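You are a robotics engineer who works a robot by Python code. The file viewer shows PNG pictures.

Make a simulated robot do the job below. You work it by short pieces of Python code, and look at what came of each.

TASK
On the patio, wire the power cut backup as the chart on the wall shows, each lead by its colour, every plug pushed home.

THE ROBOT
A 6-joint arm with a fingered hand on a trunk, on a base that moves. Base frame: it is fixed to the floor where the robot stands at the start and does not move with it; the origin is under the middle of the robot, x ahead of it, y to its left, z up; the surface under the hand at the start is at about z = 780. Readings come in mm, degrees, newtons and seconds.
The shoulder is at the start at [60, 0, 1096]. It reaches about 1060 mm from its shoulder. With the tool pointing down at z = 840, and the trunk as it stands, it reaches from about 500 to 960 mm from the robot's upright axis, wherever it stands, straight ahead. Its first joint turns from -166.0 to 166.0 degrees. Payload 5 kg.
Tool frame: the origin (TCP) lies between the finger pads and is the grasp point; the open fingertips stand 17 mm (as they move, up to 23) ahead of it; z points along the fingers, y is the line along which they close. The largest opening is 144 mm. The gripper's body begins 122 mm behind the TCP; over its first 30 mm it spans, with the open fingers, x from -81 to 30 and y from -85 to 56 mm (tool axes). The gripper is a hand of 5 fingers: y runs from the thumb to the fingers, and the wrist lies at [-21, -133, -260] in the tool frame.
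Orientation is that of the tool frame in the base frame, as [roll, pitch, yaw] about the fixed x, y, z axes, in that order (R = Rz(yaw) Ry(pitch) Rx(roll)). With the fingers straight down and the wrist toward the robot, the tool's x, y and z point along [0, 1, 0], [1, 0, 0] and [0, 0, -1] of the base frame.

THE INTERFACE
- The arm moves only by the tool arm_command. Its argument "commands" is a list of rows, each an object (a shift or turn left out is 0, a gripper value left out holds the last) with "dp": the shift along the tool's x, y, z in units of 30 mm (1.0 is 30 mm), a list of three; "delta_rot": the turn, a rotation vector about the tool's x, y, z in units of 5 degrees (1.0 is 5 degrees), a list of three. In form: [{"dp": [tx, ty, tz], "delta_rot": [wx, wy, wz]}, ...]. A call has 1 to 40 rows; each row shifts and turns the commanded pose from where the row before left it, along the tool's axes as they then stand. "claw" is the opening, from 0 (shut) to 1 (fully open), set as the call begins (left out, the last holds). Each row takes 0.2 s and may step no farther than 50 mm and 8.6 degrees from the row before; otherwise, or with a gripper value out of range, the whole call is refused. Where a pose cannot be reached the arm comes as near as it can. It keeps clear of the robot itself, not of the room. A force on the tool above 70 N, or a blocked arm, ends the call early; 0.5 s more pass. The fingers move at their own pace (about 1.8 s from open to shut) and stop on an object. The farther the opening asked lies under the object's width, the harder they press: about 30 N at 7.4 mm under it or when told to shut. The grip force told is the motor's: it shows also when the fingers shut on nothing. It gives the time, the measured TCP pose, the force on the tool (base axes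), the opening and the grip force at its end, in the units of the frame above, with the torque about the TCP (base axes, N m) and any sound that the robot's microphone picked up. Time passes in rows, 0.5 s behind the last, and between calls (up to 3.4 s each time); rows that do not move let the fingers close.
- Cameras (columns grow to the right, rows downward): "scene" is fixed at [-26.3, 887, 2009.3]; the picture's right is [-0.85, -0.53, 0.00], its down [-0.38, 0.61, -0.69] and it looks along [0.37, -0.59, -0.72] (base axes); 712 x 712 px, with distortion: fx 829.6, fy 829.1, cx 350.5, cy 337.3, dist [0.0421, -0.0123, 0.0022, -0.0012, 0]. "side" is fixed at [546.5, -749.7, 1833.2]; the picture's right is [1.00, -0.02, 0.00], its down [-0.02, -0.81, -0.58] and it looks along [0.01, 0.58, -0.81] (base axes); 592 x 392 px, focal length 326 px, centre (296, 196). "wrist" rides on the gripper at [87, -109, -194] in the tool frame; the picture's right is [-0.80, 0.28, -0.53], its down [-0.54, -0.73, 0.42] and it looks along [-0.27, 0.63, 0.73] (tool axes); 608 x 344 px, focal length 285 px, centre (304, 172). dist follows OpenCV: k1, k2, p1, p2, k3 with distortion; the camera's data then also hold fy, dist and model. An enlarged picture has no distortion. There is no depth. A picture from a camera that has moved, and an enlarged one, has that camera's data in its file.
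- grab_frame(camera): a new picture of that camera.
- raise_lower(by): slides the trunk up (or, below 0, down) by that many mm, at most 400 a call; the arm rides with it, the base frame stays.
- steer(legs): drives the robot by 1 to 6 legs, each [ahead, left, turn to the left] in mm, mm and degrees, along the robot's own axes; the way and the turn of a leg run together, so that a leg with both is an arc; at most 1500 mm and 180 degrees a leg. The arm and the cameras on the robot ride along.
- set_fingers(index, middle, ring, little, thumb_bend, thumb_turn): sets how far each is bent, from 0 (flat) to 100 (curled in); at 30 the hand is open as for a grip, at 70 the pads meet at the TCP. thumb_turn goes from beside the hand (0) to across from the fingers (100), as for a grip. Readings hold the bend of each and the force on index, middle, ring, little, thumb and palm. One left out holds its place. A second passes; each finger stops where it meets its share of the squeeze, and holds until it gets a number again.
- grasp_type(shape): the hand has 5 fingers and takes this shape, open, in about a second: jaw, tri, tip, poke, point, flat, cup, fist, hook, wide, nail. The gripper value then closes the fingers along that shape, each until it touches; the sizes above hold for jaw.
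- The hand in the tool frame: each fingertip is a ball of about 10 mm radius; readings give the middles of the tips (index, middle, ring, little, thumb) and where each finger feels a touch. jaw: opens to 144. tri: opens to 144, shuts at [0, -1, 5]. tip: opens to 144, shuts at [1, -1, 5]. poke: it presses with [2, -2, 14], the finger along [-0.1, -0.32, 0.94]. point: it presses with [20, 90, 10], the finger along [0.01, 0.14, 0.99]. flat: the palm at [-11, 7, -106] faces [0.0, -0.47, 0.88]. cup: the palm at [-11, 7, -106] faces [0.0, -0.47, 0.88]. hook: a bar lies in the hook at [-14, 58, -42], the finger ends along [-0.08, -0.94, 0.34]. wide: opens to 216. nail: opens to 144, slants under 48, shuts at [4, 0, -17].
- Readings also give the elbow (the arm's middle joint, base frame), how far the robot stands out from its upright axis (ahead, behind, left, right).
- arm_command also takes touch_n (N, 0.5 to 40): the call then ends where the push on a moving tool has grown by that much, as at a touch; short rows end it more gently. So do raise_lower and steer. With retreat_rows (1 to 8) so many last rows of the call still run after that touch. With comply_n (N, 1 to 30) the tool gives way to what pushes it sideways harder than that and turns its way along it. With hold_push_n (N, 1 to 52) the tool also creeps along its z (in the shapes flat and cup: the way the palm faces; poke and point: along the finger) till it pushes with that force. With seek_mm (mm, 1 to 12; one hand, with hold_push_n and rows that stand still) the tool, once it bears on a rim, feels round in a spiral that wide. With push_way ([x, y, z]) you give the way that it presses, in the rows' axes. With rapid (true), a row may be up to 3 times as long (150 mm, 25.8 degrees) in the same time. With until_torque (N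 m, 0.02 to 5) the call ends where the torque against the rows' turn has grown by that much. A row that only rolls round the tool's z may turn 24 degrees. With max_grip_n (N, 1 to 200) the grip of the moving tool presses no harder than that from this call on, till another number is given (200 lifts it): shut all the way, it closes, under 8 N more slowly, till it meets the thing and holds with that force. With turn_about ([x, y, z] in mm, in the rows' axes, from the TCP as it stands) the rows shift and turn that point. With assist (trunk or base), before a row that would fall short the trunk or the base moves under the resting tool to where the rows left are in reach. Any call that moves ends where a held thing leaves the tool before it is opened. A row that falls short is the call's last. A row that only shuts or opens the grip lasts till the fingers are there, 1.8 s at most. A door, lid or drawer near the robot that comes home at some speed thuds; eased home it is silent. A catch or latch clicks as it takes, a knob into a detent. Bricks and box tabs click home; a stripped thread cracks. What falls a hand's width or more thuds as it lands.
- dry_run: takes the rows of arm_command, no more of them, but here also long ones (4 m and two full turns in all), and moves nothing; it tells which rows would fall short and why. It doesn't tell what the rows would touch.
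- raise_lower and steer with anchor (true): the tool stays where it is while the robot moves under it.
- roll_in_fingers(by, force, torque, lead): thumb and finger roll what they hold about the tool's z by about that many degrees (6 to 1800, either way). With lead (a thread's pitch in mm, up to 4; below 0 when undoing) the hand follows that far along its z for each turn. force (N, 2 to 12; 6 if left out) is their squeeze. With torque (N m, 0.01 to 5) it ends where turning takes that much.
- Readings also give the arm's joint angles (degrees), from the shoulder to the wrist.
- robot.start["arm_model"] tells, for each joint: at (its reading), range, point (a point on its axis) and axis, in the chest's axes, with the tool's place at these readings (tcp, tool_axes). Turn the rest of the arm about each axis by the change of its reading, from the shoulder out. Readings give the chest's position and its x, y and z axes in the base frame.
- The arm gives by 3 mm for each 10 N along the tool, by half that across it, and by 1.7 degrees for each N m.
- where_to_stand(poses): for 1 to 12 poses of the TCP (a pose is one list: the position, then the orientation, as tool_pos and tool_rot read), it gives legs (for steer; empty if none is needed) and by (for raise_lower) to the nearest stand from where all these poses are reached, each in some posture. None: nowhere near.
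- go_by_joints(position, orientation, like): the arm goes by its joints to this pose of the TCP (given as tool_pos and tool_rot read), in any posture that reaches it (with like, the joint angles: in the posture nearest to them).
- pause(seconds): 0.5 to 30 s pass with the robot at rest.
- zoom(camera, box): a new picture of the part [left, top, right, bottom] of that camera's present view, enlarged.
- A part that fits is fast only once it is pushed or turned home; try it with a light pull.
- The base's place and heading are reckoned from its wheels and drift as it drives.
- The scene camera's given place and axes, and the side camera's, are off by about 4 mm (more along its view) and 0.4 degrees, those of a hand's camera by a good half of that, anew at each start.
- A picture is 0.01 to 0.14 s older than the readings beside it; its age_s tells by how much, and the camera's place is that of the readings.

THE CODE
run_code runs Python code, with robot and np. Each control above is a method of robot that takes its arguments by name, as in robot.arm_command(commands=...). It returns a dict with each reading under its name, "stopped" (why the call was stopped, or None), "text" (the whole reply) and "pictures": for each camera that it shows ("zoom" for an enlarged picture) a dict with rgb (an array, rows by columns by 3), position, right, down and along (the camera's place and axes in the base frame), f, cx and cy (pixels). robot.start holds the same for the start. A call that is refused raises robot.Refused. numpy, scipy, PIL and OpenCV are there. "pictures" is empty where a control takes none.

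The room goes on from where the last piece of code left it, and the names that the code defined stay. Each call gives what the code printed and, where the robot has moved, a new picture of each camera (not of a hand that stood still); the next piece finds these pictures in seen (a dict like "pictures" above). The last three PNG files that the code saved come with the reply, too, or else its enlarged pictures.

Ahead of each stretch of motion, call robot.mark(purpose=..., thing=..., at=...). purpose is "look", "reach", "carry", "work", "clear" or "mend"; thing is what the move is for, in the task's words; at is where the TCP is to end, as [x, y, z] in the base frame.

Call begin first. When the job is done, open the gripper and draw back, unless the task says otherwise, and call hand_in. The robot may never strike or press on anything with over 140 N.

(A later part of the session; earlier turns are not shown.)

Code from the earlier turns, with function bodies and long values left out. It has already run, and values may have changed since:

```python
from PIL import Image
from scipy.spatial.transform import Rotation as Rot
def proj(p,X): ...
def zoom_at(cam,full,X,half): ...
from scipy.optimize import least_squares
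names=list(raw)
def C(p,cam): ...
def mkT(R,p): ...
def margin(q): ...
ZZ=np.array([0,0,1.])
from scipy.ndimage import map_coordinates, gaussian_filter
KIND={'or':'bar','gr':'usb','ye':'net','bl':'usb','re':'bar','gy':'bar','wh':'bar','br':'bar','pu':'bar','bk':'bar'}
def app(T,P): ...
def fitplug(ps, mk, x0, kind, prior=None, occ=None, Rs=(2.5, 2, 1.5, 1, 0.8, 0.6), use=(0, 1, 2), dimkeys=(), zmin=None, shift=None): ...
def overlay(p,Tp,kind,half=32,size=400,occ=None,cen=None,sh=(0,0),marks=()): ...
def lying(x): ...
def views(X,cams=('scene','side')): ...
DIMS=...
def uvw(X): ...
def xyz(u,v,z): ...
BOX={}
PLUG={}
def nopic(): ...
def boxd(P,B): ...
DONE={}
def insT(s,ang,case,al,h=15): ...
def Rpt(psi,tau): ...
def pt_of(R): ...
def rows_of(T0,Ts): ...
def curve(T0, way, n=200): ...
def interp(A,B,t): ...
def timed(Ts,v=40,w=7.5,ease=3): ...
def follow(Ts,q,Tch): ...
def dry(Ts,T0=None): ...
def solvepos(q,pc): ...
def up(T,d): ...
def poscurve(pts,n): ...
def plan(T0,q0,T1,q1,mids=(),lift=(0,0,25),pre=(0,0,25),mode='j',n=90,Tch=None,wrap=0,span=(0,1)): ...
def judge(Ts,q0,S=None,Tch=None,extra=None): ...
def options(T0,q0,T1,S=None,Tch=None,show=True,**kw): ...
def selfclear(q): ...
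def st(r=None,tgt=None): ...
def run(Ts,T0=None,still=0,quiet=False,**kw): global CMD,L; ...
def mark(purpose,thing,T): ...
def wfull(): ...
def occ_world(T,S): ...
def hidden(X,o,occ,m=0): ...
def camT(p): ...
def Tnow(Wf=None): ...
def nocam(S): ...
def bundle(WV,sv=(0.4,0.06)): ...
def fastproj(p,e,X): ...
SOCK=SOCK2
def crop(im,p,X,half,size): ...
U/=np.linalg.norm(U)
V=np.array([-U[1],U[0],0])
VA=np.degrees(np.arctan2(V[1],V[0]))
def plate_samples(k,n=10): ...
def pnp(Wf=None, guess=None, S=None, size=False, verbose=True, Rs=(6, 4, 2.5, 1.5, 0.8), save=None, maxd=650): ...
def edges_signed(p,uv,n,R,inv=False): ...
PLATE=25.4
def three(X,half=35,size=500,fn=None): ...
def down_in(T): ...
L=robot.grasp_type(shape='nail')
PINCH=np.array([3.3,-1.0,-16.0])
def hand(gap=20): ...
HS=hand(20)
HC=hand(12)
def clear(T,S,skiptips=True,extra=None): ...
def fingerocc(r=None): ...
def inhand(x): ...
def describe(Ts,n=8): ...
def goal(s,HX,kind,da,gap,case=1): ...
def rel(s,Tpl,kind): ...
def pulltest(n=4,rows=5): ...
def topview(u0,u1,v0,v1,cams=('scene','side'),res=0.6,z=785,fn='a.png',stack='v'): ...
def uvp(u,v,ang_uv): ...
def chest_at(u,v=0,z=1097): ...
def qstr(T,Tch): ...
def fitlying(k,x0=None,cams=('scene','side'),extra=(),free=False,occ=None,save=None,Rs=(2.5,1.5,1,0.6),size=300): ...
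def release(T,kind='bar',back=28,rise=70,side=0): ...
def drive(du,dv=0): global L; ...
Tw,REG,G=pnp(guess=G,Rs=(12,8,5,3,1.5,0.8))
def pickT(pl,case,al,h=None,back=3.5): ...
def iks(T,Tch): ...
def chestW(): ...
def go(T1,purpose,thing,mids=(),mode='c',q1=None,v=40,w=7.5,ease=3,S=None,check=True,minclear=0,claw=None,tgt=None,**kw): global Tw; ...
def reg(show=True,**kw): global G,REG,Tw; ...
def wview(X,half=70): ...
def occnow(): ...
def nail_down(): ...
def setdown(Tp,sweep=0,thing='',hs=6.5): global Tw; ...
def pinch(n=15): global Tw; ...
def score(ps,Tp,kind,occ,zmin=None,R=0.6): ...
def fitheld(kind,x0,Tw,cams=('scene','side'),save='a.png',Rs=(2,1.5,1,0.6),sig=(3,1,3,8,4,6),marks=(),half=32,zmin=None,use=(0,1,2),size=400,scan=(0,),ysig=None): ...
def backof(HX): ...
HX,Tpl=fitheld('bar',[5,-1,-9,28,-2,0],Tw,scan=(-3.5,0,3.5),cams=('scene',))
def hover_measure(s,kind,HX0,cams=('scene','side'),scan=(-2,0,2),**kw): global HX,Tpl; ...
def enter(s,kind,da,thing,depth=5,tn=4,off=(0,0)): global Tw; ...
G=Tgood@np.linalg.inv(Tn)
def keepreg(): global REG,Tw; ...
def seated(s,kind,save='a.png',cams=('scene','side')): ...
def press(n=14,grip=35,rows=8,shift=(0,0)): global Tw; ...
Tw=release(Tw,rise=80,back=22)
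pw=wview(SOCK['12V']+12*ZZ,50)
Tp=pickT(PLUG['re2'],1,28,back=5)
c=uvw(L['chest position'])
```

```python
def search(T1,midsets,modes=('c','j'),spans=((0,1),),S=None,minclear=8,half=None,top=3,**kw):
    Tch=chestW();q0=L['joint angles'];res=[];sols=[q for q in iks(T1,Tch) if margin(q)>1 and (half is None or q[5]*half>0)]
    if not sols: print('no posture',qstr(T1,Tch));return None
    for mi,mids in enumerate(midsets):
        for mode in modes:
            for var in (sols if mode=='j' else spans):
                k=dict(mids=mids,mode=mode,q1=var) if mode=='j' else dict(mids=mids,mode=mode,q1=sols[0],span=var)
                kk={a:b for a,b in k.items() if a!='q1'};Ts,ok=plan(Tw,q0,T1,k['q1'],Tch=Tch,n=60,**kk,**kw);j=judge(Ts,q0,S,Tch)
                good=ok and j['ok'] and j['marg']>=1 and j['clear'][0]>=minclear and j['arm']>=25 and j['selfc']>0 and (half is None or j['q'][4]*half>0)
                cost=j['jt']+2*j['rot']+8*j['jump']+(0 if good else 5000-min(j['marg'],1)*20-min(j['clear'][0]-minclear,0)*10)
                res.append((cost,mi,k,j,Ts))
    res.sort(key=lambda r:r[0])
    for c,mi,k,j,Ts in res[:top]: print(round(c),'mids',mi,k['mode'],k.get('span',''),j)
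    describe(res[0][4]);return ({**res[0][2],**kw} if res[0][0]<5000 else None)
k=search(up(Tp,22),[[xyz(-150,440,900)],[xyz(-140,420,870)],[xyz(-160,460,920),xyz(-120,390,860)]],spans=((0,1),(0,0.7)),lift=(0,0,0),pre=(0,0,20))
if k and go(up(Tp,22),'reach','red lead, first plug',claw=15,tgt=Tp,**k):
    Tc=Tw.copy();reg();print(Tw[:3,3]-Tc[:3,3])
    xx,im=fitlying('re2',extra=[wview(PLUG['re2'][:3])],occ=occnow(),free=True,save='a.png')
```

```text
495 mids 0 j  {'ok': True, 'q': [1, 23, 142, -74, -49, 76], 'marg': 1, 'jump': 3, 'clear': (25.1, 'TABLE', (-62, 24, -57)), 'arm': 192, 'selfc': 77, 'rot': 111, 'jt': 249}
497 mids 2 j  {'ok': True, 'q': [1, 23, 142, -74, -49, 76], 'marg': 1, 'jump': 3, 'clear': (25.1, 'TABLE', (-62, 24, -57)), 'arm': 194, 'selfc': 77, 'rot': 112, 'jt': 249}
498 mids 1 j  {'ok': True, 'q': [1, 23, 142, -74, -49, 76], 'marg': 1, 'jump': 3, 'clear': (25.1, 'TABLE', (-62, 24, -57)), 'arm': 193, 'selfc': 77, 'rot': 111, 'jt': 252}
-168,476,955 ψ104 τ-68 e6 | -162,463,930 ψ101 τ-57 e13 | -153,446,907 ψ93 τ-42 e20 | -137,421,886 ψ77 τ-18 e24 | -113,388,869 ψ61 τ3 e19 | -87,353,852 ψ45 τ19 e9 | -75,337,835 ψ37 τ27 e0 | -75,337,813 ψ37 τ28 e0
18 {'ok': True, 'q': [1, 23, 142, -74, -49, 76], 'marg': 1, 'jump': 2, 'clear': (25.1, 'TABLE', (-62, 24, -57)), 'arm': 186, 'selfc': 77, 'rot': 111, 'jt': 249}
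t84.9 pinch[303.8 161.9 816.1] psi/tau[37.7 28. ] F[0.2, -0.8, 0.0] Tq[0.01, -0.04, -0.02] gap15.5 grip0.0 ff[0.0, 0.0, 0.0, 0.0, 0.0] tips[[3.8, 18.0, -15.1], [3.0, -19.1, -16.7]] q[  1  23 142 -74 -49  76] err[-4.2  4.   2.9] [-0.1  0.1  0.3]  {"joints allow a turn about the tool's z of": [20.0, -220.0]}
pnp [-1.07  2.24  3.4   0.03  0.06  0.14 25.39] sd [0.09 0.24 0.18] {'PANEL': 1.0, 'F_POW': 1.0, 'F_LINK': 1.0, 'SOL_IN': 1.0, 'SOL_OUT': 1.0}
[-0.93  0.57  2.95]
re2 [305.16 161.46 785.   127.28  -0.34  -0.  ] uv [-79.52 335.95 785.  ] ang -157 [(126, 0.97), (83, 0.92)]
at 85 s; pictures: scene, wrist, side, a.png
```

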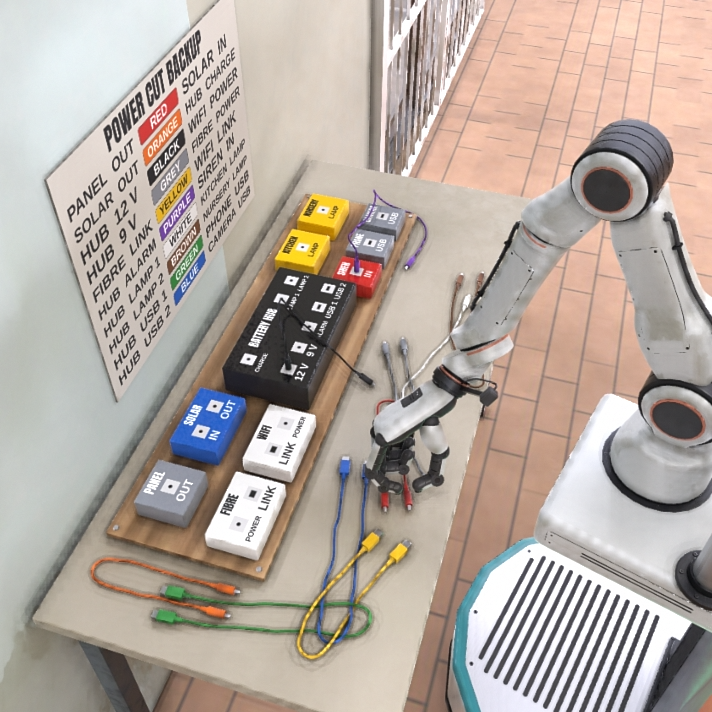

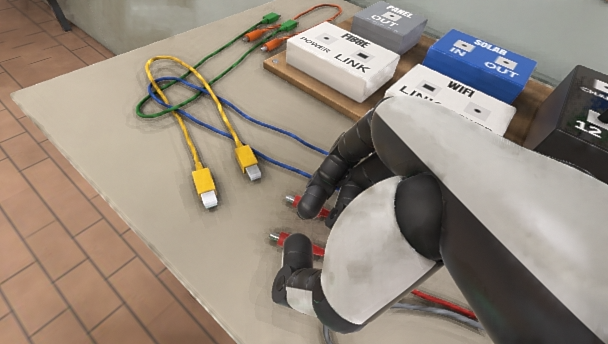

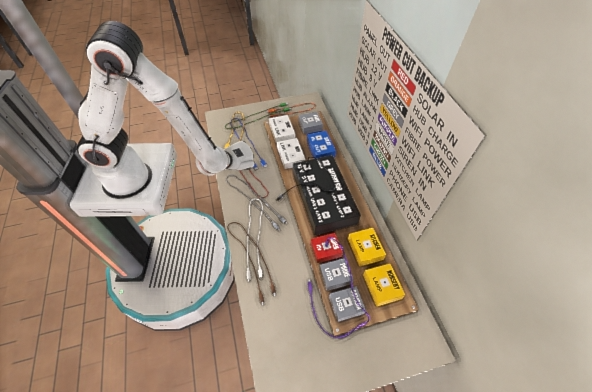

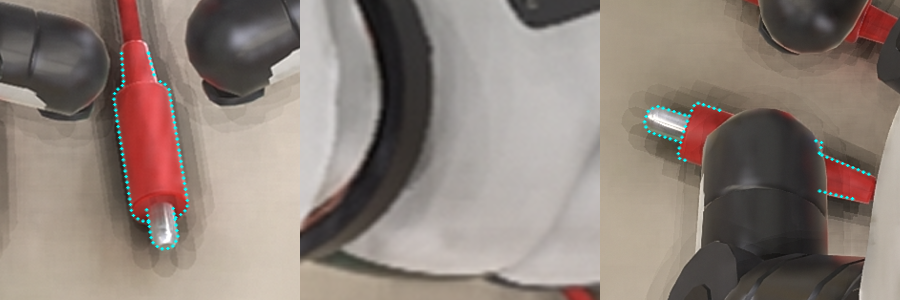

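```python
def setdown(Tp,sweep=0,thing='',hs=7,drift=0):
    global Tw
    y=Tp[:3,1];a=np.cross(ZZ,y);off=[ZZ*hs*1.9,ZZ*hs]
    if sweep: off+=[-y*sweep*0.5+ZZ*hs*0.95-a*drift*0.4,-y*sweep*0.85+ZZ*hs*0.5-a*drift*0.8,-y*sweep+ZZ*hs*0.2-a*drift]
    off+=[-y*sweep-a*drift]
    Ts=[interp(Tw,up(Tp,off[0]),t) for t in np.linspace(0,1,5)]+[up(Tp,o_) for o_ in off[1:]]
    mark('reach',thing,Ts[-1]);Tt=timed(Ts,v=6,w=4,ease=2);run(Tt,T0=Tw,quiet=True);Tw=Tt[-1]
    print('set: F',L['force'],L.get('touch'),L['stopped'] or '')
    if not nail_down()[0] and not nail_down()[1]: run([Tw]*3,T0=Tw,hold_push_n=3,push_way=down_in(Tw),quiet=True)
    reg(False);dz=app(Tw,PINCH)[2]-app(Tp,PINCH)[2];print('down: dz %.1f'%dz,L['force'],L.get('touch'),nail_down())
    return dz
def grab(k,al=28,back=5,cams=('scene',),n=15):
    global Tw,HX,Tpl
    kind=KIND[k[:2]];dz=DIMS[kind]['t']/2-5.9
    x0=[4.5+dz*0.47,0,-9.3-dz*0.88,al,0,0]
    HX,Tpl=fitheld(kind,x0,Tw,scan=(-6,-3,0,3),cams=cams,save=None,sig=(3,3,3,3,8,3));sh=back-backof(HX)
    if abs(sh)>1.6:
        a=Tpl[:3,2].copy();a[2]=0;T1=up(Tw,-a*sh);print('shift',sh)
        run([up(interp(Tw,T1,0.5),0.6),T1] if abs(sh)<5 else [up(interp(Tw,T1,0.3),0.8),up(interp(Tw,T1,0.8),0.8),T1],T0=Tw,quiet=True);Tw=T1
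    pinch(n);x0[1]=-0.6;HX,Tpl=fitheld(kind,x0,Tw,scan=(-3,0,3),cams=cams)
Tp=pickT(PLUG['re2'],1,28,back=5)
dz=setdown(Tp,sweep=16,thing='red lead, first plug',drift=1)
if dz<1.8 and not nail_down()[1]: grab('re2')
else: three(app(Tw,PINCH),half=45)
```

```text
set: F [0.6, 1.0, 1.3] None 
down: dz -0.1 [-1.5, -0.9, 2.7] [[-0.7, 10.9, -7.7], None, None, None, [-2.5, -15.2, -6.6]] (True, True)
at 88 s; pictures: scene, wrist, side, a.png
```

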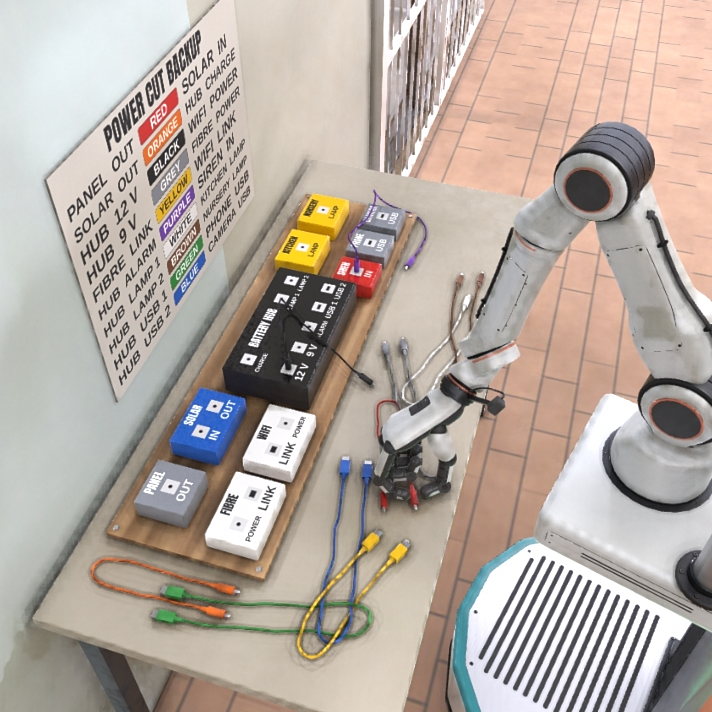

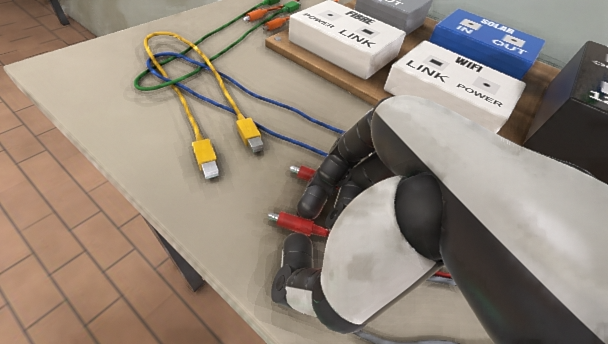

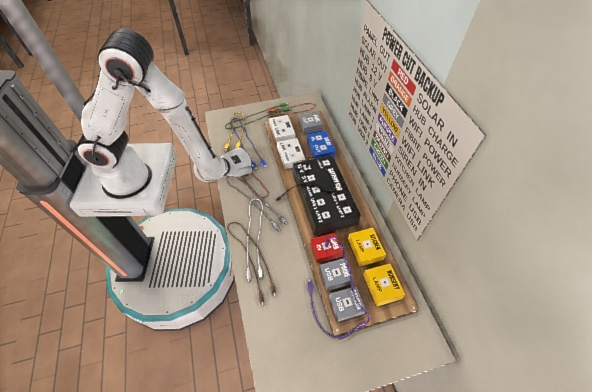

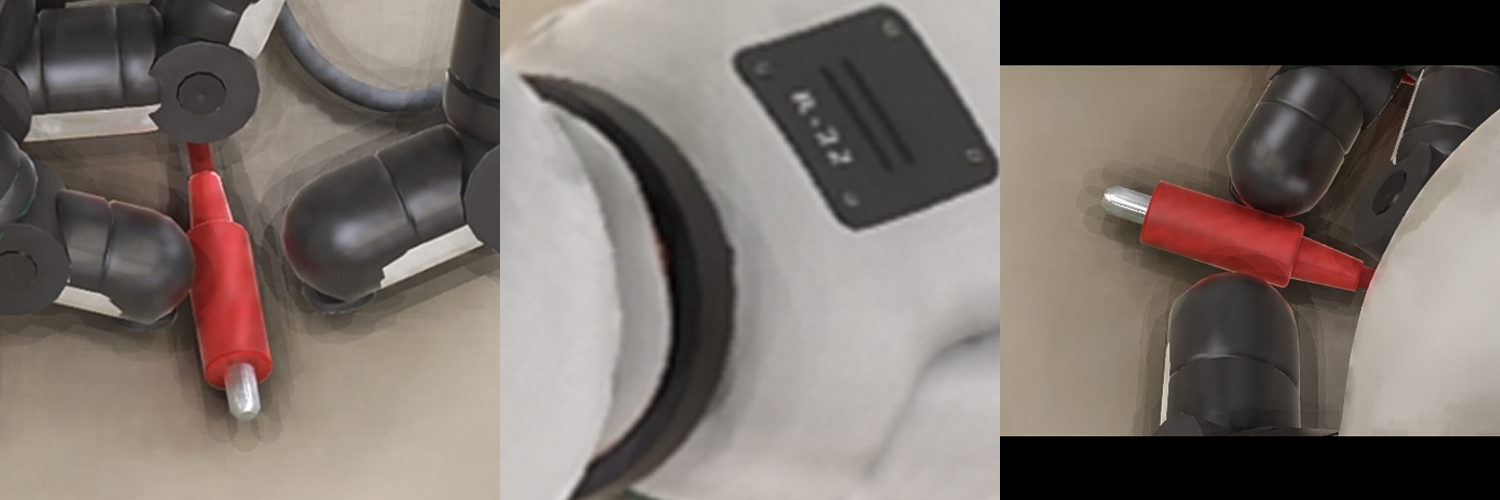

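```python
def nail_down():
    t=L.get('touch') or [None]*5;ft=L['fingertips']
    ok=[t[i] is not None and t[i][2]-ft[i][2]>5.5 and abs(t[i][1]-ft[i][1])<11 for i in(0,4)]
    other=[t[i] is not None for i in(1,2,3)]+[t[i] is not None and not o for i,o in zip((0,4),ok)]
    return any(ok),any(other)
grab('re2')
def expect(HX,dt=5):
    h=HX.copy();h[3]-=dt;h[2]+=1.2;h[0]-=0.8;return h
HXp=expect(HX);Tg=goal('SOL_IN',HXp,'bar',0,17)
print(clear(goal('SOL_IN',HXp,'bar',0,-9),HC))
k=search(Tg,[[xyz(-85,450,885),xyz(-85,600,910)],[xyz(-90,480,900)]],spans=((0,1),(0.2,1)),S=HC,minclear=-3,lift=(0,0,20),pre=(0,0,15))
```

```text
held [ 5.72  1.28 -8.36 35.34 -2.43 -0.  ] back 6.3 [(125, 0.59), (125, 0.66)] [[0.0, -0.0], [0.1, 0.1]]
t89.3 pinch[293.4 152.5 789.3] psi/tau[37.6 27.9] F[0.7, 0.1, 3.2] Tq[-0.01, 0.02, -0.05] gap5.4 grip11.8 ff[6.2, 0.0, 0.0, 0.0, 6.4] tips[[5.0, 10.5, -15.9], [3.6, -14.8, -17.9]] q[  3  28 142 -70 -50  69] err[-3.4  4.8 -1.8] [0.1 0.1 0.2]  {'mean force': [0.33, -0.06, 2.27], 'touch': [[3.5, 3.7, -13.6], None, None, None, [1.8, -7.9, -13.2]], "joints allow a turn about the tool's z of": [20.0, -210.0]}
held [ 6.47 -0.66 -8.31 28.33 -4.   -0.  ] back 6.4 [(96, 0.85), (86, 1.0)] [[0.0, -0.0], [0.1, 0.1]]
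(9.9, 'SOLAR', (1, -50, -33))
487 mids 0 j  {'ok': True, 'q': [-10, 47, 101, -41, -63, -27], 'marg': 3, 'jump': 2, 'clear': (-1.5, 'TABLE', (3, 14, -15)), 'arm': 106, 'selfc': 81, 'rot': 110, 'jt': 251}
493 mids 1 j  {'ok': True, 'q': [-10, 47, 101, -41, -63, -27], 'marg': 3, 'jump': 2, 'clear': (-1.5, 'TABLE', (3, 14, -15)), 'arm': 106, 'selfc': 81, 'rot': 110, 'jt': 257}
670 mids 0 c (0, 1) {'ok': True, 'q': [-10, 47, 101, -41, -63, -27], 'marg': 4, 'jump': 6, 'clear': (-1.5, 'TABLE', (3, 14, -15)), 'arm': 106, 'selfc': 81, 'rot': 114, 'jt': 394}
-68,324,790 ψ37 τ27 e0 | -69,332,826 ψ40 τ23 e3 | -78,393,864 ψ52 τ10 e13 | -85,470,890 ψ70 τ-10 e20 | -85,536,904 ψ84 τ-31 e20 | -84,610,909 ψ96 τ-49 e14 | -84,684,901 ψ102 τ-61 e7 | -83,707,875 ψ104 τ-66 e3
at 89 s; pictures: scene, wrist, side, a.png
```

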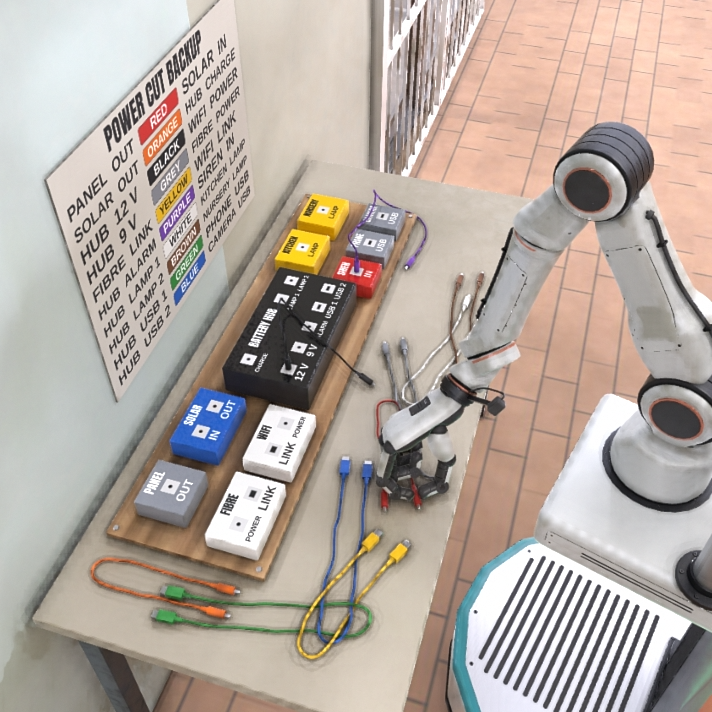

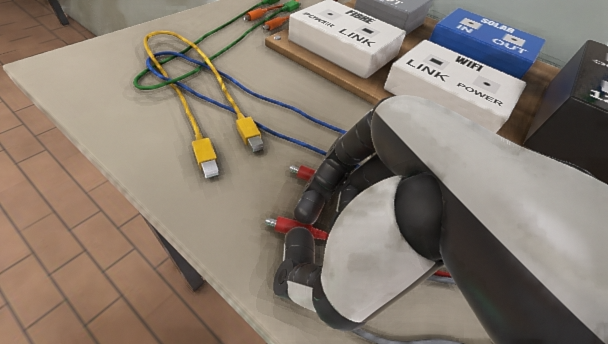

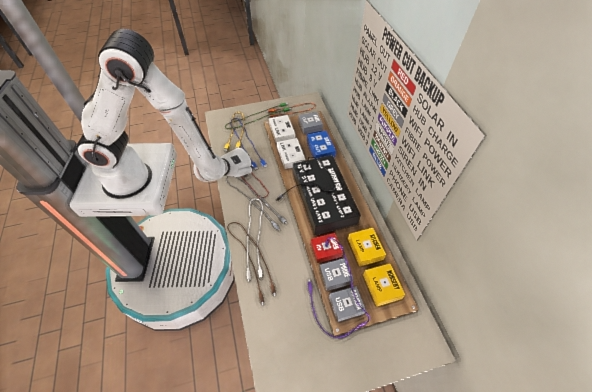

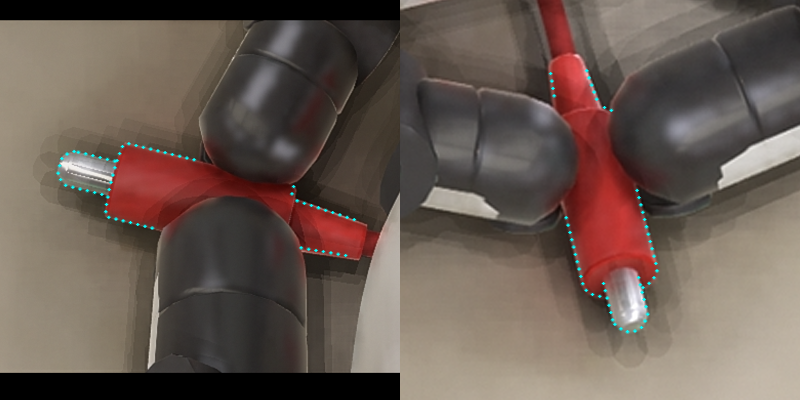

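```python
_judge0=judge
def judge(Ts,q0,S=None,Tch=None,extra=None):
    j=_judge0(Ts,q0,S,Tch,extra);S=HS if S is None else S;p0=Ts[0][:3,3];p1=Ts[-1][:3,3]
    mid=[T for T in Ts[::2] if min(np.linalg.norm(T[:3,3]-p0),np.linalg.norm(T[:3,3]-p1))>35]
    j['mid']=min(clear(T,S,extra=extra) for T in mid)[:2] if mid else None;return j
_pnp0=pnp
def reg(show=True,lim=6,**kw):
    global Tw,REG,G
    T1,R1,G1=pnp(guess=G,verbose=show,**kw);d=np.linalg.norm(T1[:3,3]-(G@Tnow())[:3,3])
    if d>lim: print('registration jumped %.1f, kept the old one'%d);keepreg()
    else: Tw,REG,G=T1,R1,G1
if go(Tg,'carry','red lead to SOLAR IN',S=HC,minclear=-3,v=30,w=6,ease=4,**k):
    hover_measure('SOL_IN','bar',HXp)
```

```text
23 {'ok': True, 'q': [-10, 47, 101, -41, -63, -27], 'marg': 3, 'jump': 2, 'clear': (-1.5, 'TABLE', (3, 14, -15)), 'arm': 97, 'selfc': 81, 'rot': 110, 'jt': 252, 'mid': (42.8, 'TABLE')}
t94.4 pinch[659.3 265.8 877.1] psi/tau[104.9 -66.7] F[-0.8, -0.2, -0.5] Tq[0.01, -0.01, 0.02] gap1.8 grip7.2 ff[6.7, 0.0, 0.0, 0.0, 6.5] tips[[5.0, 10.8, -15.2], [2.8, -13.9, -16.8]] q[-10  46 101 -40 -63 -27] err[-4.7  6.8  1.2] [0.5 0.2 0.3]  {'touch': [[2.4, 3.9, -10.6], None, None, None, [2.7, -6.5, -11.4]], "joints allow a turn about the tool's z of": [260.0, -70.0]}
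pnp [ 5.52  1.27 -0.91  0.27 -1.07  0.94 25.42] sd [0.08 0.1  0.04] {'PANEL': 0.2, 'SOL_IN': 0.2, 'SOL_OUT': 0.2, 'W_LINK': 0.3, 'W_POW': 0.1}
held [ 5.64 -0.57 -5.79 25.05 -1.89 -0.  ] back 6.4 [(97, 0.94), (37, 0.73)] [[-0.0, -0.0], [-0.0, -0.0], [0.0, -0.0]]
tip-socket (u,v,z) [-2.16  7.89 17.08] lean(u,v) deg [-2.5  2.6] yaw 0.9
at 94 s; pictures: scene, wrist, side, a.png
```

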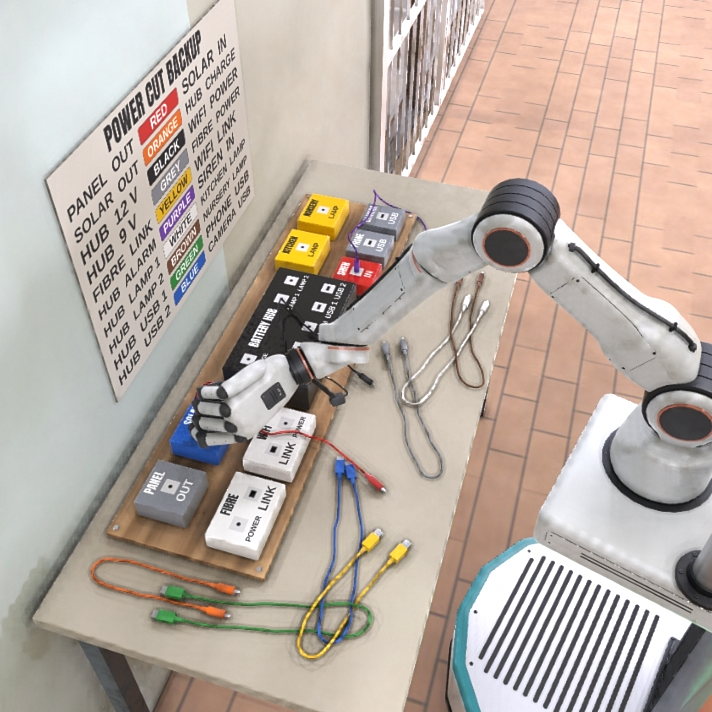

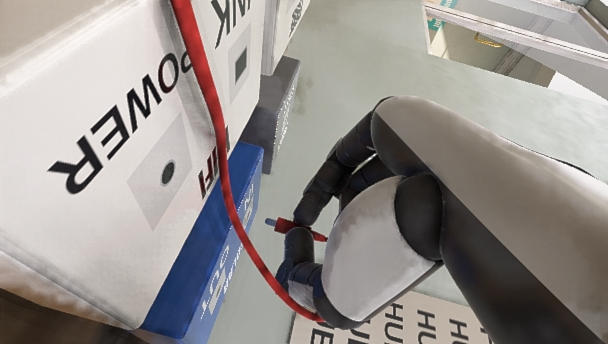

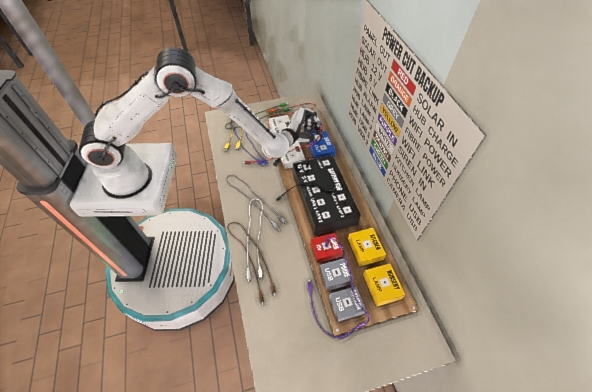

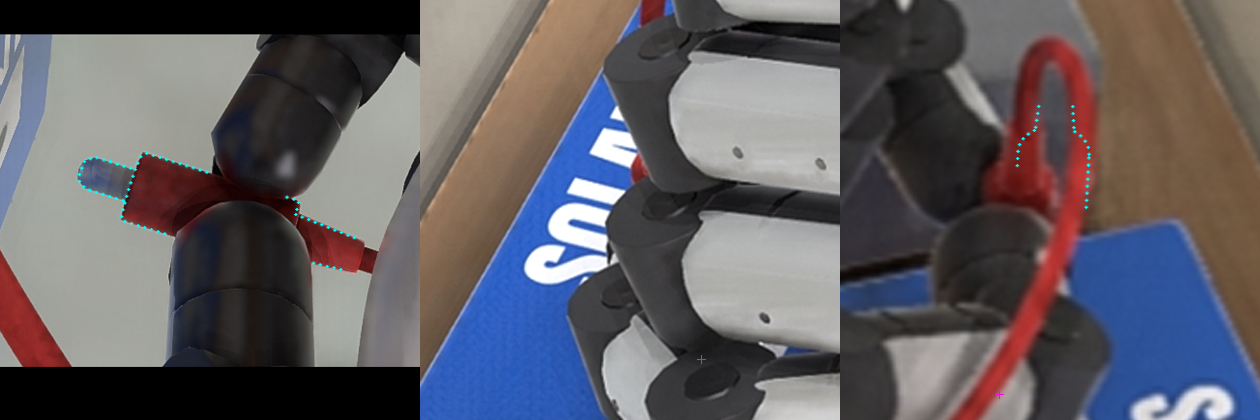

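```python
Tc=Tg.copy()
G=Tg@np.linalg.inv(Tnow())   # dead reckoning as the guess
WHITE=('F_POW','F_LINK','W_LINK','W_POW')
def skind(k): return 'usb' if k in('USB1','USB2','PHONE','CAMERA') else 'net' if 'LINK' in k else 'bar'
def contrast_pts(k):
    PP,NN=plate_samples(None,6);P=PP*PLATE;s=-1 if k in WHITE else 1
    A=[P-NN*0.9];B=[P+NN*0.9];w=[np.full(len(P),s*(2.5 if s<0 else 1))]
    if k not in DONE:
        if skind(k)=='bar': t=np.linspace(0,2*np.pi,12,endpoint=False);N=np.cos(t)[:,None]*U+np.sin(t)[:,None]*V;P=N*3.3
        else:
            PP,N=plate_samples(None,3);hw,ht=(13.2,5.6) if skind(k)=='usb' else (12.8,9.2);P=(PP@U)[:,None]*U*hw+(PP@V)[:,None]*V*ht
        A.append(P+N*1.1);B.append(P-N*1.1);w.append(np.ones(len(P)))
    return SOCK[k]+np.vstack(A),SOCK[k]+np.vstack(B),np.concatenate(w)
CAL=[]
def pnp(Wf=None,guess=None,S=None,verbose=True,rng=6,maxd=700,Rs=(1.6,1.0,0.6),minel=0.085):
    Wf=wfull() if Wf is None else Wf;G0=np.eye(4) if guess is None else guess.copy()
    def reg_(p,G):
        q=C(p,'wrist');M=G@camT(q);q['position']=M[:3,3];q['right'],q['down'],q['along']=M[:3,:3].T;return q
    W=reg_(Wf,G0);T=G0@Tnow(Wf);occ=occ_world(T,nocam(HS if S is None else S));vis=[]
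    for k in names:
        uv=proj(W,SOCK[k]);d=SOCK[k]-W['position']
        if d@W['along']<50 or np.linalg.norm(d)>maxd or -d[2]/np.linalg.norm(d)<minel: continue
        if not(8<uv[0]<600 and 6<uv[1]<338) or hidden(SOCK[k],W['position'],occ,4): continue
        ts=np.linspace(0.03,1,40)[:,None];pts=uvw(SOCK[k]-d*ts)
        if any((boxd(pts,B)<-0.5).any() for b,B in BOX.items() if b not in('WALL','TABLE')): continue
        vis.append(k)
    if not vis:
        if verbose: print('pnp: no plates in view')
        return T,(lambda p:reg_(p,G0)),G0
    pics=[];todo=list(vis)
    while todo:
        k=todo[0];near=np.linalg.norm(SOCK[k]-W['position'])<150;p=zoom_at('wrist',W,SOCK[k],130 if near else 85);pr=reg_(p,G0);got=[j for j in todo if j==k or (np.abs(proj(pr,SOCK[j])-[304,172])<[225,115]).all()]
        pics.append((p,got));todo=[j for j in todo if j not in got]
    # coarse search over shifts
    g=np.arange(-rng,rng+0.1,1.0 if rng<=8 else 1.5);gz=np.arange(-5,5.1,0.7);D=np.array(np.meshgrid(g,g,gz,indexing='ij')).reshape(3,-1).T;sc=np.zeros(len(D))
    for p,got in pics:
        pr=reg_(p,G0);im=gaussian_filter(np.asarray(p['rgb']).astype(np.float32).min(-1),1.2)
        for k in got:
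            A,B,w=contrast_pts(k);f=lambda P:map_coordinates(im,proj(pr,P[None]-D[:,None]).transpose(2,0,1)[::-1],order=1,mode='nearest')
            sc+=(np.clip((f(A)-f(B))*w,-25,40)).sum(1)
    sc-=(D**2).sum(1)*sc.max()*0.0008;d0=D[sc.argmax()]
    c0=app(T,PINCH);x=np.r_[d0,np.zeros(3)]
    def Gx(x):
        R=Rot.from_rotvec(np.radians(x[3:6])).as_matrix();return mkT(R,c0-R@c0+x[:3])@G0
    PP,NN=plate_samples(None);base=[reg_(p,np.eye(4)) for p,_ in pics]
    for R in Rs:
        data=[];Gi=np.linalg.inv(Gx(x))
        for pr,(p,got) in zip(base,pics):
            for k in got:
                P=SOCK[k]+PP*PLATE;uv=proj(pr,app(Gi,P));tg=proj(pr,app(Gi,P+np.cross(ZZ,NN)))-uv;n=np.c_[tg[:,1],-tg[:,0]];n/=np.linalg.norm(n,axis=1)[:,None]
                nn=((proj(pr,app(Gi,P+NN))-uv)*n).sum(1);n*=np.sign(nn)[:,None]
                s_=pr['f']/np.linalg.norm(SOCK[k]-W['position']);d,w=edges_signed(pr,uv,n,max(2,R*s_),k in WHITE);data.append((pr,k,uv+d[:,None]*n,n,w))
        def f(x):
            Gi=np.linalg.inv(Gx(x));r=np.concatenate([((proj(pr,app(Gi,SOCK[k]+PP*PLATE))-tg)*n).sum(1)*w/max(0.45,R*0.7) for pr,k,tg,n,w in data])
            return np.r_[np.sign(r)*np.sqrt(np.log1p(r*r)),x[:3]/3,x[3:6]/0.2]
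        s=least_squares(f,x,max_nfev=12);x=s.x
    G1=Gx(x);Gi=np.linalg.inv(G1);good={k:round(float(np.mean((np.abs(((proj(pr,app(Gi,SOCK[k]+PP*PLATE))-tg)*n).sum(1))<0.9)&(w>0.3))),1) for pr,k,tg,n,w in data}
    sd=np.sqrt(np.diag(np.linalg.inv(s.jac.T@s.jac)));ok=max(good.values())>=0.75 and np.mean(list(good.values()))>=0.5
    if verbose or not ok: print('pnp',x,'sd',sd[:3],' '.join('%s:%.1f'%kv for kv in good.items()),'' if ok else 'REJECTED')
    if not ok: G1=G0
    else: CAL.append((Tnow(Wf),G1@Tnow(Wf),tuple(L['robot x, y, heading']),sd))
    return G1@Tnow(Wf),(lambda p:reg_(p,G1)),G1
def reg(show=True,**kw):
    global Tw,REG,G
    Tw,REG,G=pnp(guess=G,verbose=show,**kw)
hover_measure('SOL_IN','bar',HXp)
```

```text
pnp [-0.45 -1.3  -1.76  0.47  0.12  0.03] sd [0.05 0.04 0.02] PANEL:1.0 SOL_IN:0.8 SOL_OUT:1.0 W_LINK:1.0 W_POW:1.0 
held [ 5.76 -0.76 -6.12 24.82 -1.97 -0.  ] back 6.4 [(97, 0.95), (37, 0.84)] [[0.0, -0.0], [0.0, 0.0], [0.1, 0.1]]
tip-socket (u,v,z) [ 0.16  0.71 14.79] lean(u,v) deg [-2.5  1.5] yaw -0.0
at 94 s; pictures: a.png
```

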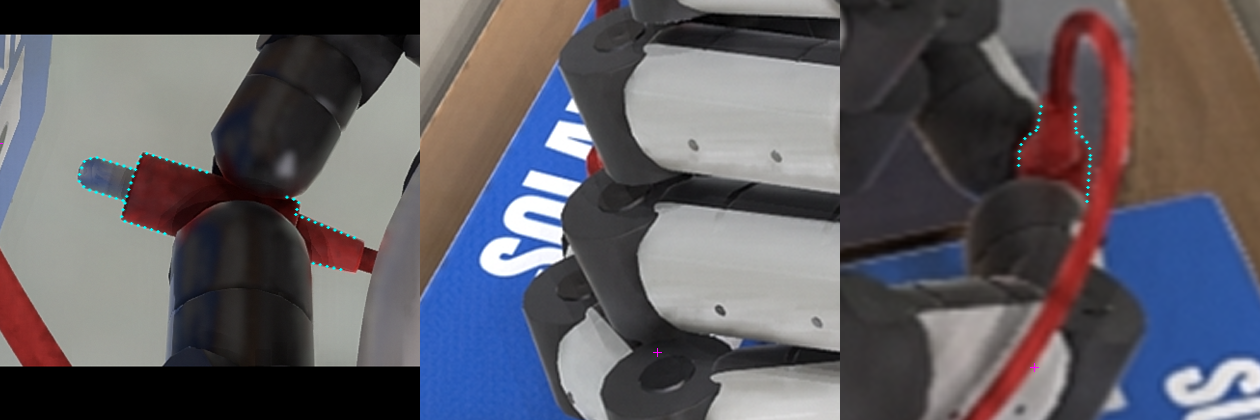

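```python
def enter(s,kind,da,thing,depth=5,tn=4,off=(0,0),look=False):
    global Tw,HX,Tpl
    Tg=up(goal(s,HX,kind,da,0),off[0]*U+off[1]*V);cl=clear(goal(s,HX,kind,da,-DIMS[kind]['nL']),HC);print('seated clearance',cl)
    mark('work',thing,up(Tg,-DIMS[kind]['nL']))
    run(timed([interp(Tw,up(Tg,3.5),t) for t in np.linspace(0,1,6)],v=5,w=2.5,ease=1.5),T0=Tw,quiet=True)
    keepreg();print('at 3.5:',uvw(Tw[:3,3])-uvw(Tg[:3,3]),L['force'])
    if look: return
    return sink(Tg,depth,tn)
def sink(Tg,depth=5,tn=4):
    global Tw
    Ts=[up(Tg,h) for h in np.arange(2.2,-depth-0.1,-1.2)];run(Ts,T0=Tw,touch_n=tn,quiet=True)
    keepreg();d=uvw(Tw[:3,3])-uvw(Tg[:3,3]);print('entered: tool vs rim pose',d,'F(u,v,z)',uvw(L['force']),'stop' if L['stopped'] else '',L.get('heard',''));return d
def plug_in(s,kind,da,name):
    d=enter(s,kind,da,'%s plug into %s'%name)
    h=''
    if d[2]<-1.5:
        h=press(shift=-0.6*d[:2])
        if h: mark('work','light pull on the %s plug'%name[0],Tw);pulltest(3.5)
    seated(s,kind);return h
plug_in('SOL_IN','bar',0,('red','SOLAR IN'))
```

```text
seated clearance (12.4, 'SOLAR', (8, 45, -31))
at 3.5: [1.39 0.01 3.34] [0.4, -0.6, -0.4]
entered: tool vs rim pose [-0.1  -0.09 -3.01] F(u,v,z) [-0.61 -0.77  0.  ] stop 
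press: sank 7.0 F [-1.1, -2.3, 12.7] mean [-0.56, -0.69, 9.53] grip 30.5 [[3.2, 4.4, -8.8], None, None, None, [1.8, -5.7, -8.4]] heard: snap 
pull: F [-0.2, -0.7, -3.5] mean [0.13, -1.22, -2.0] rose 2.1  
seated: gap 2.2 [ 0.9   0.08  2.15 -0.02  1.92] [(68, 0.97), (41, 0.88)] [[-0.5, -0.4], [0.0, -0.0], [0.1, -0.0]]
at 101 s; pictures: scene, wrist, side, a.png
```

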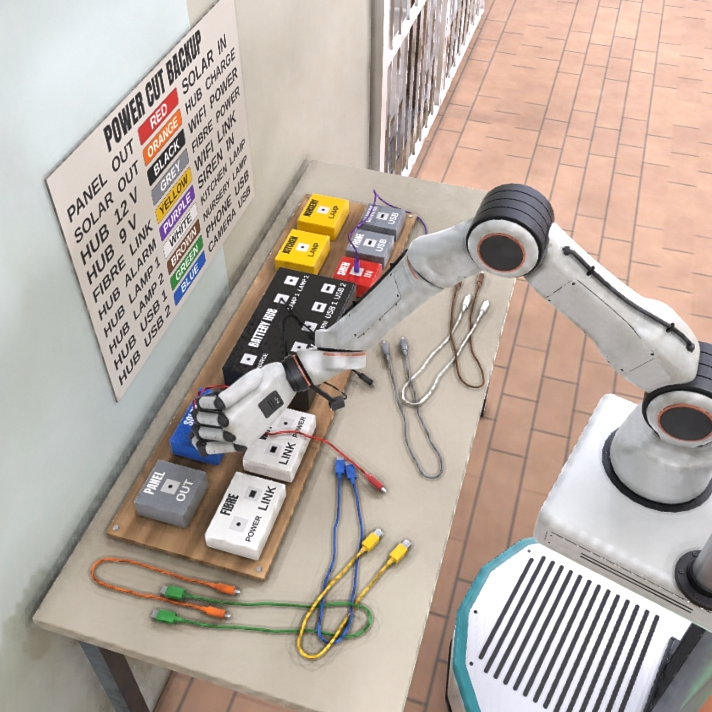

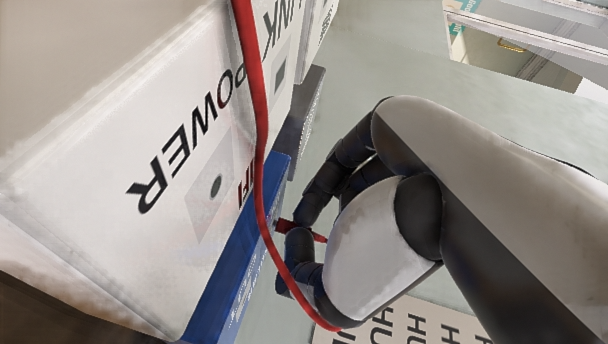

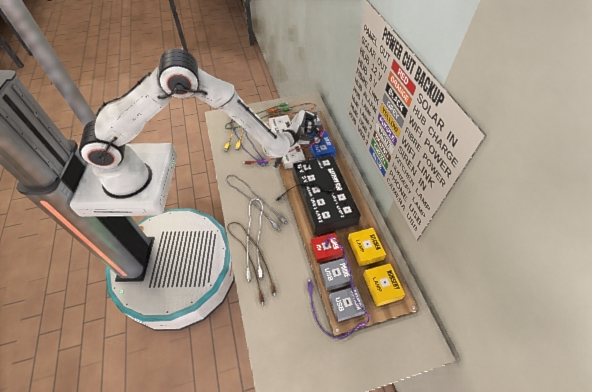

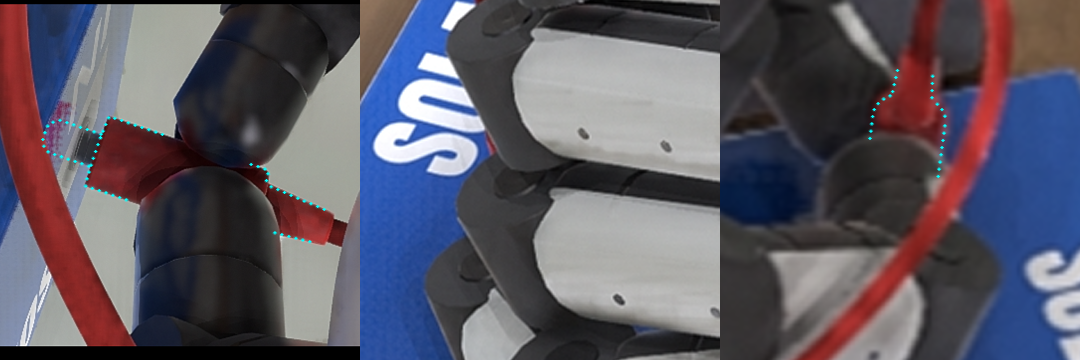

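```python
def standing(s,cams=('scene','side'),extra=(),occ=None,size=300,g0s=(0,2.5)):
    kind=skind(s);d=DIMS[kind];R0=np.array([U,np.cross(-ZZ,U),-ZZ]).T
    mk=lambda v:mkT(Rot.from_rotvec(np.radians([v[3],v[4],0])).as_matrix()@R0,np.zeros(3))@mkT(np.eye(3),[0,0,-d['L']/2-v[2]])+np.r_[np.c_[np.zeros((3,3)),SOCK[s]+[v[0],v[1],0]],np.zeros((1,4))]
    ps=views(SOCK[s]+14*ZZ,cams)+list(extra);best=None
    for g in g0s:
        xx,Tp,q,sh=fitplug(ps,mk,[0,0,g,0,0],kind,prior=lambda v:[v[0]/0.15,v[1]/0.15,v[3]/2,v[4]/2],occ=occ,Rs=(2,1.2,0.6),shift=[0.1]*len(ps),zmin=SOCK[s][2]+2,use=(0,2))
        sc=sum(a*(b-0.3) for a,b in q)
        if best is None or sc>best[0]: best=(sc,xx,Tp,q)
    _,xx,Tp,q=best;print(s,'gap %.1f'%xx[2],'lean',xx[3:].round(1),q)
    return np.hstack([overlay(p,Tp,kind,size=size,half=28) for p in ps])
ims=[standing('SIREN'),standing('12V')]
pw=wview(SOCK['SOL_IN']+5*ZZ,50)
Image.fromarray(np.hstack([np.vstack(ims),crop(np.asarray(pw['rgb']).astype(np.uint8),pw,SOCK['SOL_IN']+5*ZZ,16,600)])).save('a.png')
```

```text
SIREN gap 0.2 lean [1.3 1. ] [(76, 1.0), (46, 1.0)]
12V gap -0.5 lean [1.4 2.7] [(67, 0.25), (63, 0.76)]
at 101 s; pictures: a.png
```

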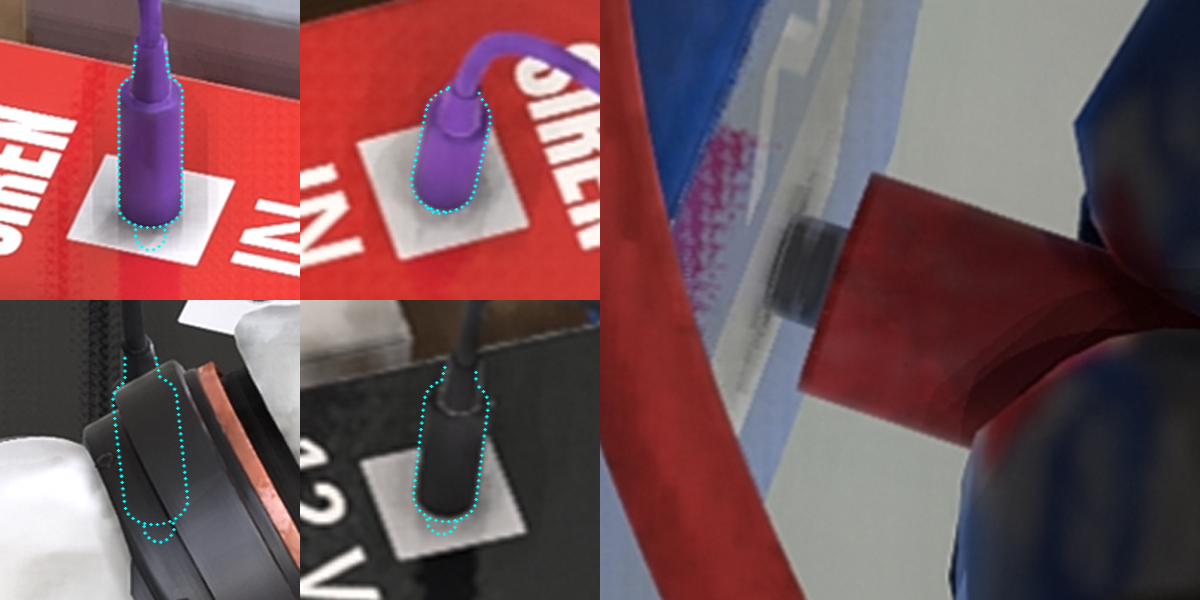

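```python
mark('work','red plug into SOLAR IN',up(Tw,-3))
press(n=14,rows=6)
keepreg();pw=wview(SOCK['SOL_IN']+5*ZZ,50);a_=crop(np.asarray(pw['rgb']).astype(np.uint8),pw,SOCK['SOL_IN']+5*ZZ,16,400)
seated('SOL_IN','bar',save=None)
Image.fromarray(a_).save('a.png')
```

```text
press: sank 2.2 F [-2.7, -1.5, 15.1] mean [-1.89, -1.34, 10.86] grip 30.5 [[0.4, 3.9, -9.1], None, None, None, [2.4, -7.1, -9.3]] heard:  
seated: gap 1.1 [ 1.05  0.17  1.07 -2.06  2.8 ] [(70, 0.99), (45, 1.0)] [[0.0, -0.9], [0.0, 0.0], [0.2, -0.0]]
at 102 s; pictures: scene, wrist, side, a.png
```

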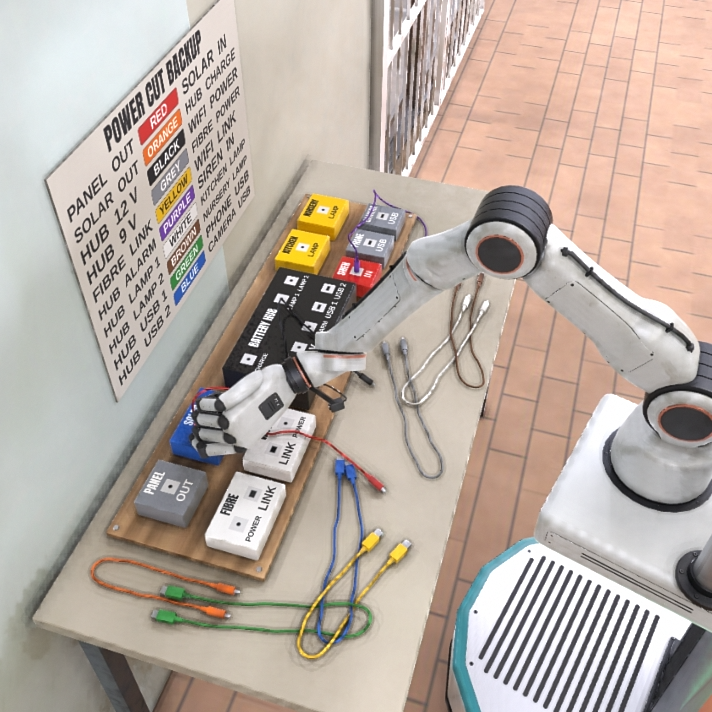

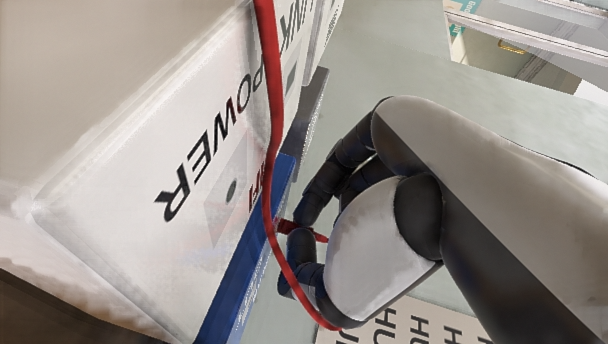

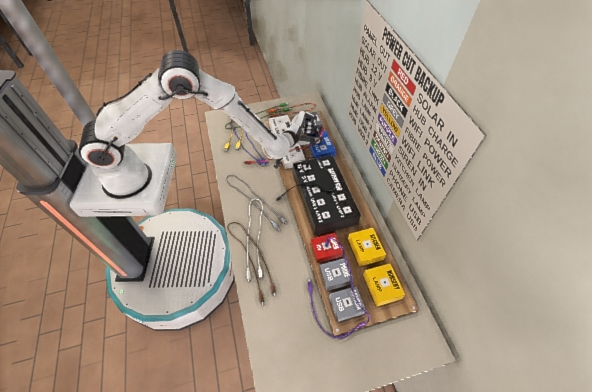

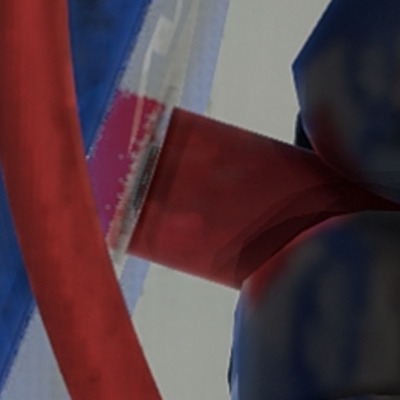

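```python
DONE['SOL_IN']='re'
def letgo(kind='bar',path=((-18,0,3),(-45,20,18),(-70,35,70)),thing='',op=None,v=22):
    global Tw
    T=Tw.copy();h=T[:3,2].copy();h[2]=0;h/=np.linalg.norm(h);y=np.cross(ZZ,h)*np.sign(T[:3,1]@np.cross(ZZ,h))
    ss,P,s=poscurve([np.zeros(3)]+[a*h+b*y+c*ZZ for a,b,c in path],40);Ts=timed([up(T,p) for p in P],v=v,ease=3)
    mark('clear',thing,Ts[-1]);run([T]*2+Ts,T0=T,claw=(op or(17 if kind=='bar' else 21))/144);keepreg()
letgo(thing='red plug in SOLAR IN')
reg()
Image.fromarray(standing('SOL_IN',cams=('side',),extra=[wview(SOCK['SOL_IN']+14*ZZ,50)],occ=occnow())).save('b.png')
topview(-320,260,250,780,res=0.75,stack='h')
```

```text
t106.1 pinch[583.2 282.2 916.3] psi/tau[104.9 -64.9] F[0.3, -0.4, -0.1] Tq[0.01, -0.02, -0.01] gap18.1 grip0.0 ff[0.0, 0.1, 0.0, 0.0, 0.0] tips[[4.3, 20.1, -16.4], [3.5, -20.8, -18.0]] q[-14  33 116 -38 -59 -32] err[-3.   7.5 -3.4] [-0.4  0.5  0.2]  {"joints allow a turn about the tool's z of": [260.0, -60.0]}
pnp [ 0.47  0.39  0.25 -0.05 -0.1  -0.07] sd [0.04 0.02 0.02] PANEL:1.0 SOL_IN:0.8 F_POW:1.0 F_LINK:1.0 W_LINK:0.8 W_POW:0.9 
SOL_IN gap 1.0 lean [-2.2  1.5] [(77, 0.88), (110, 1.0)]
at 106 s; pictures: scene, wrist, side, b.png, a.png
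```

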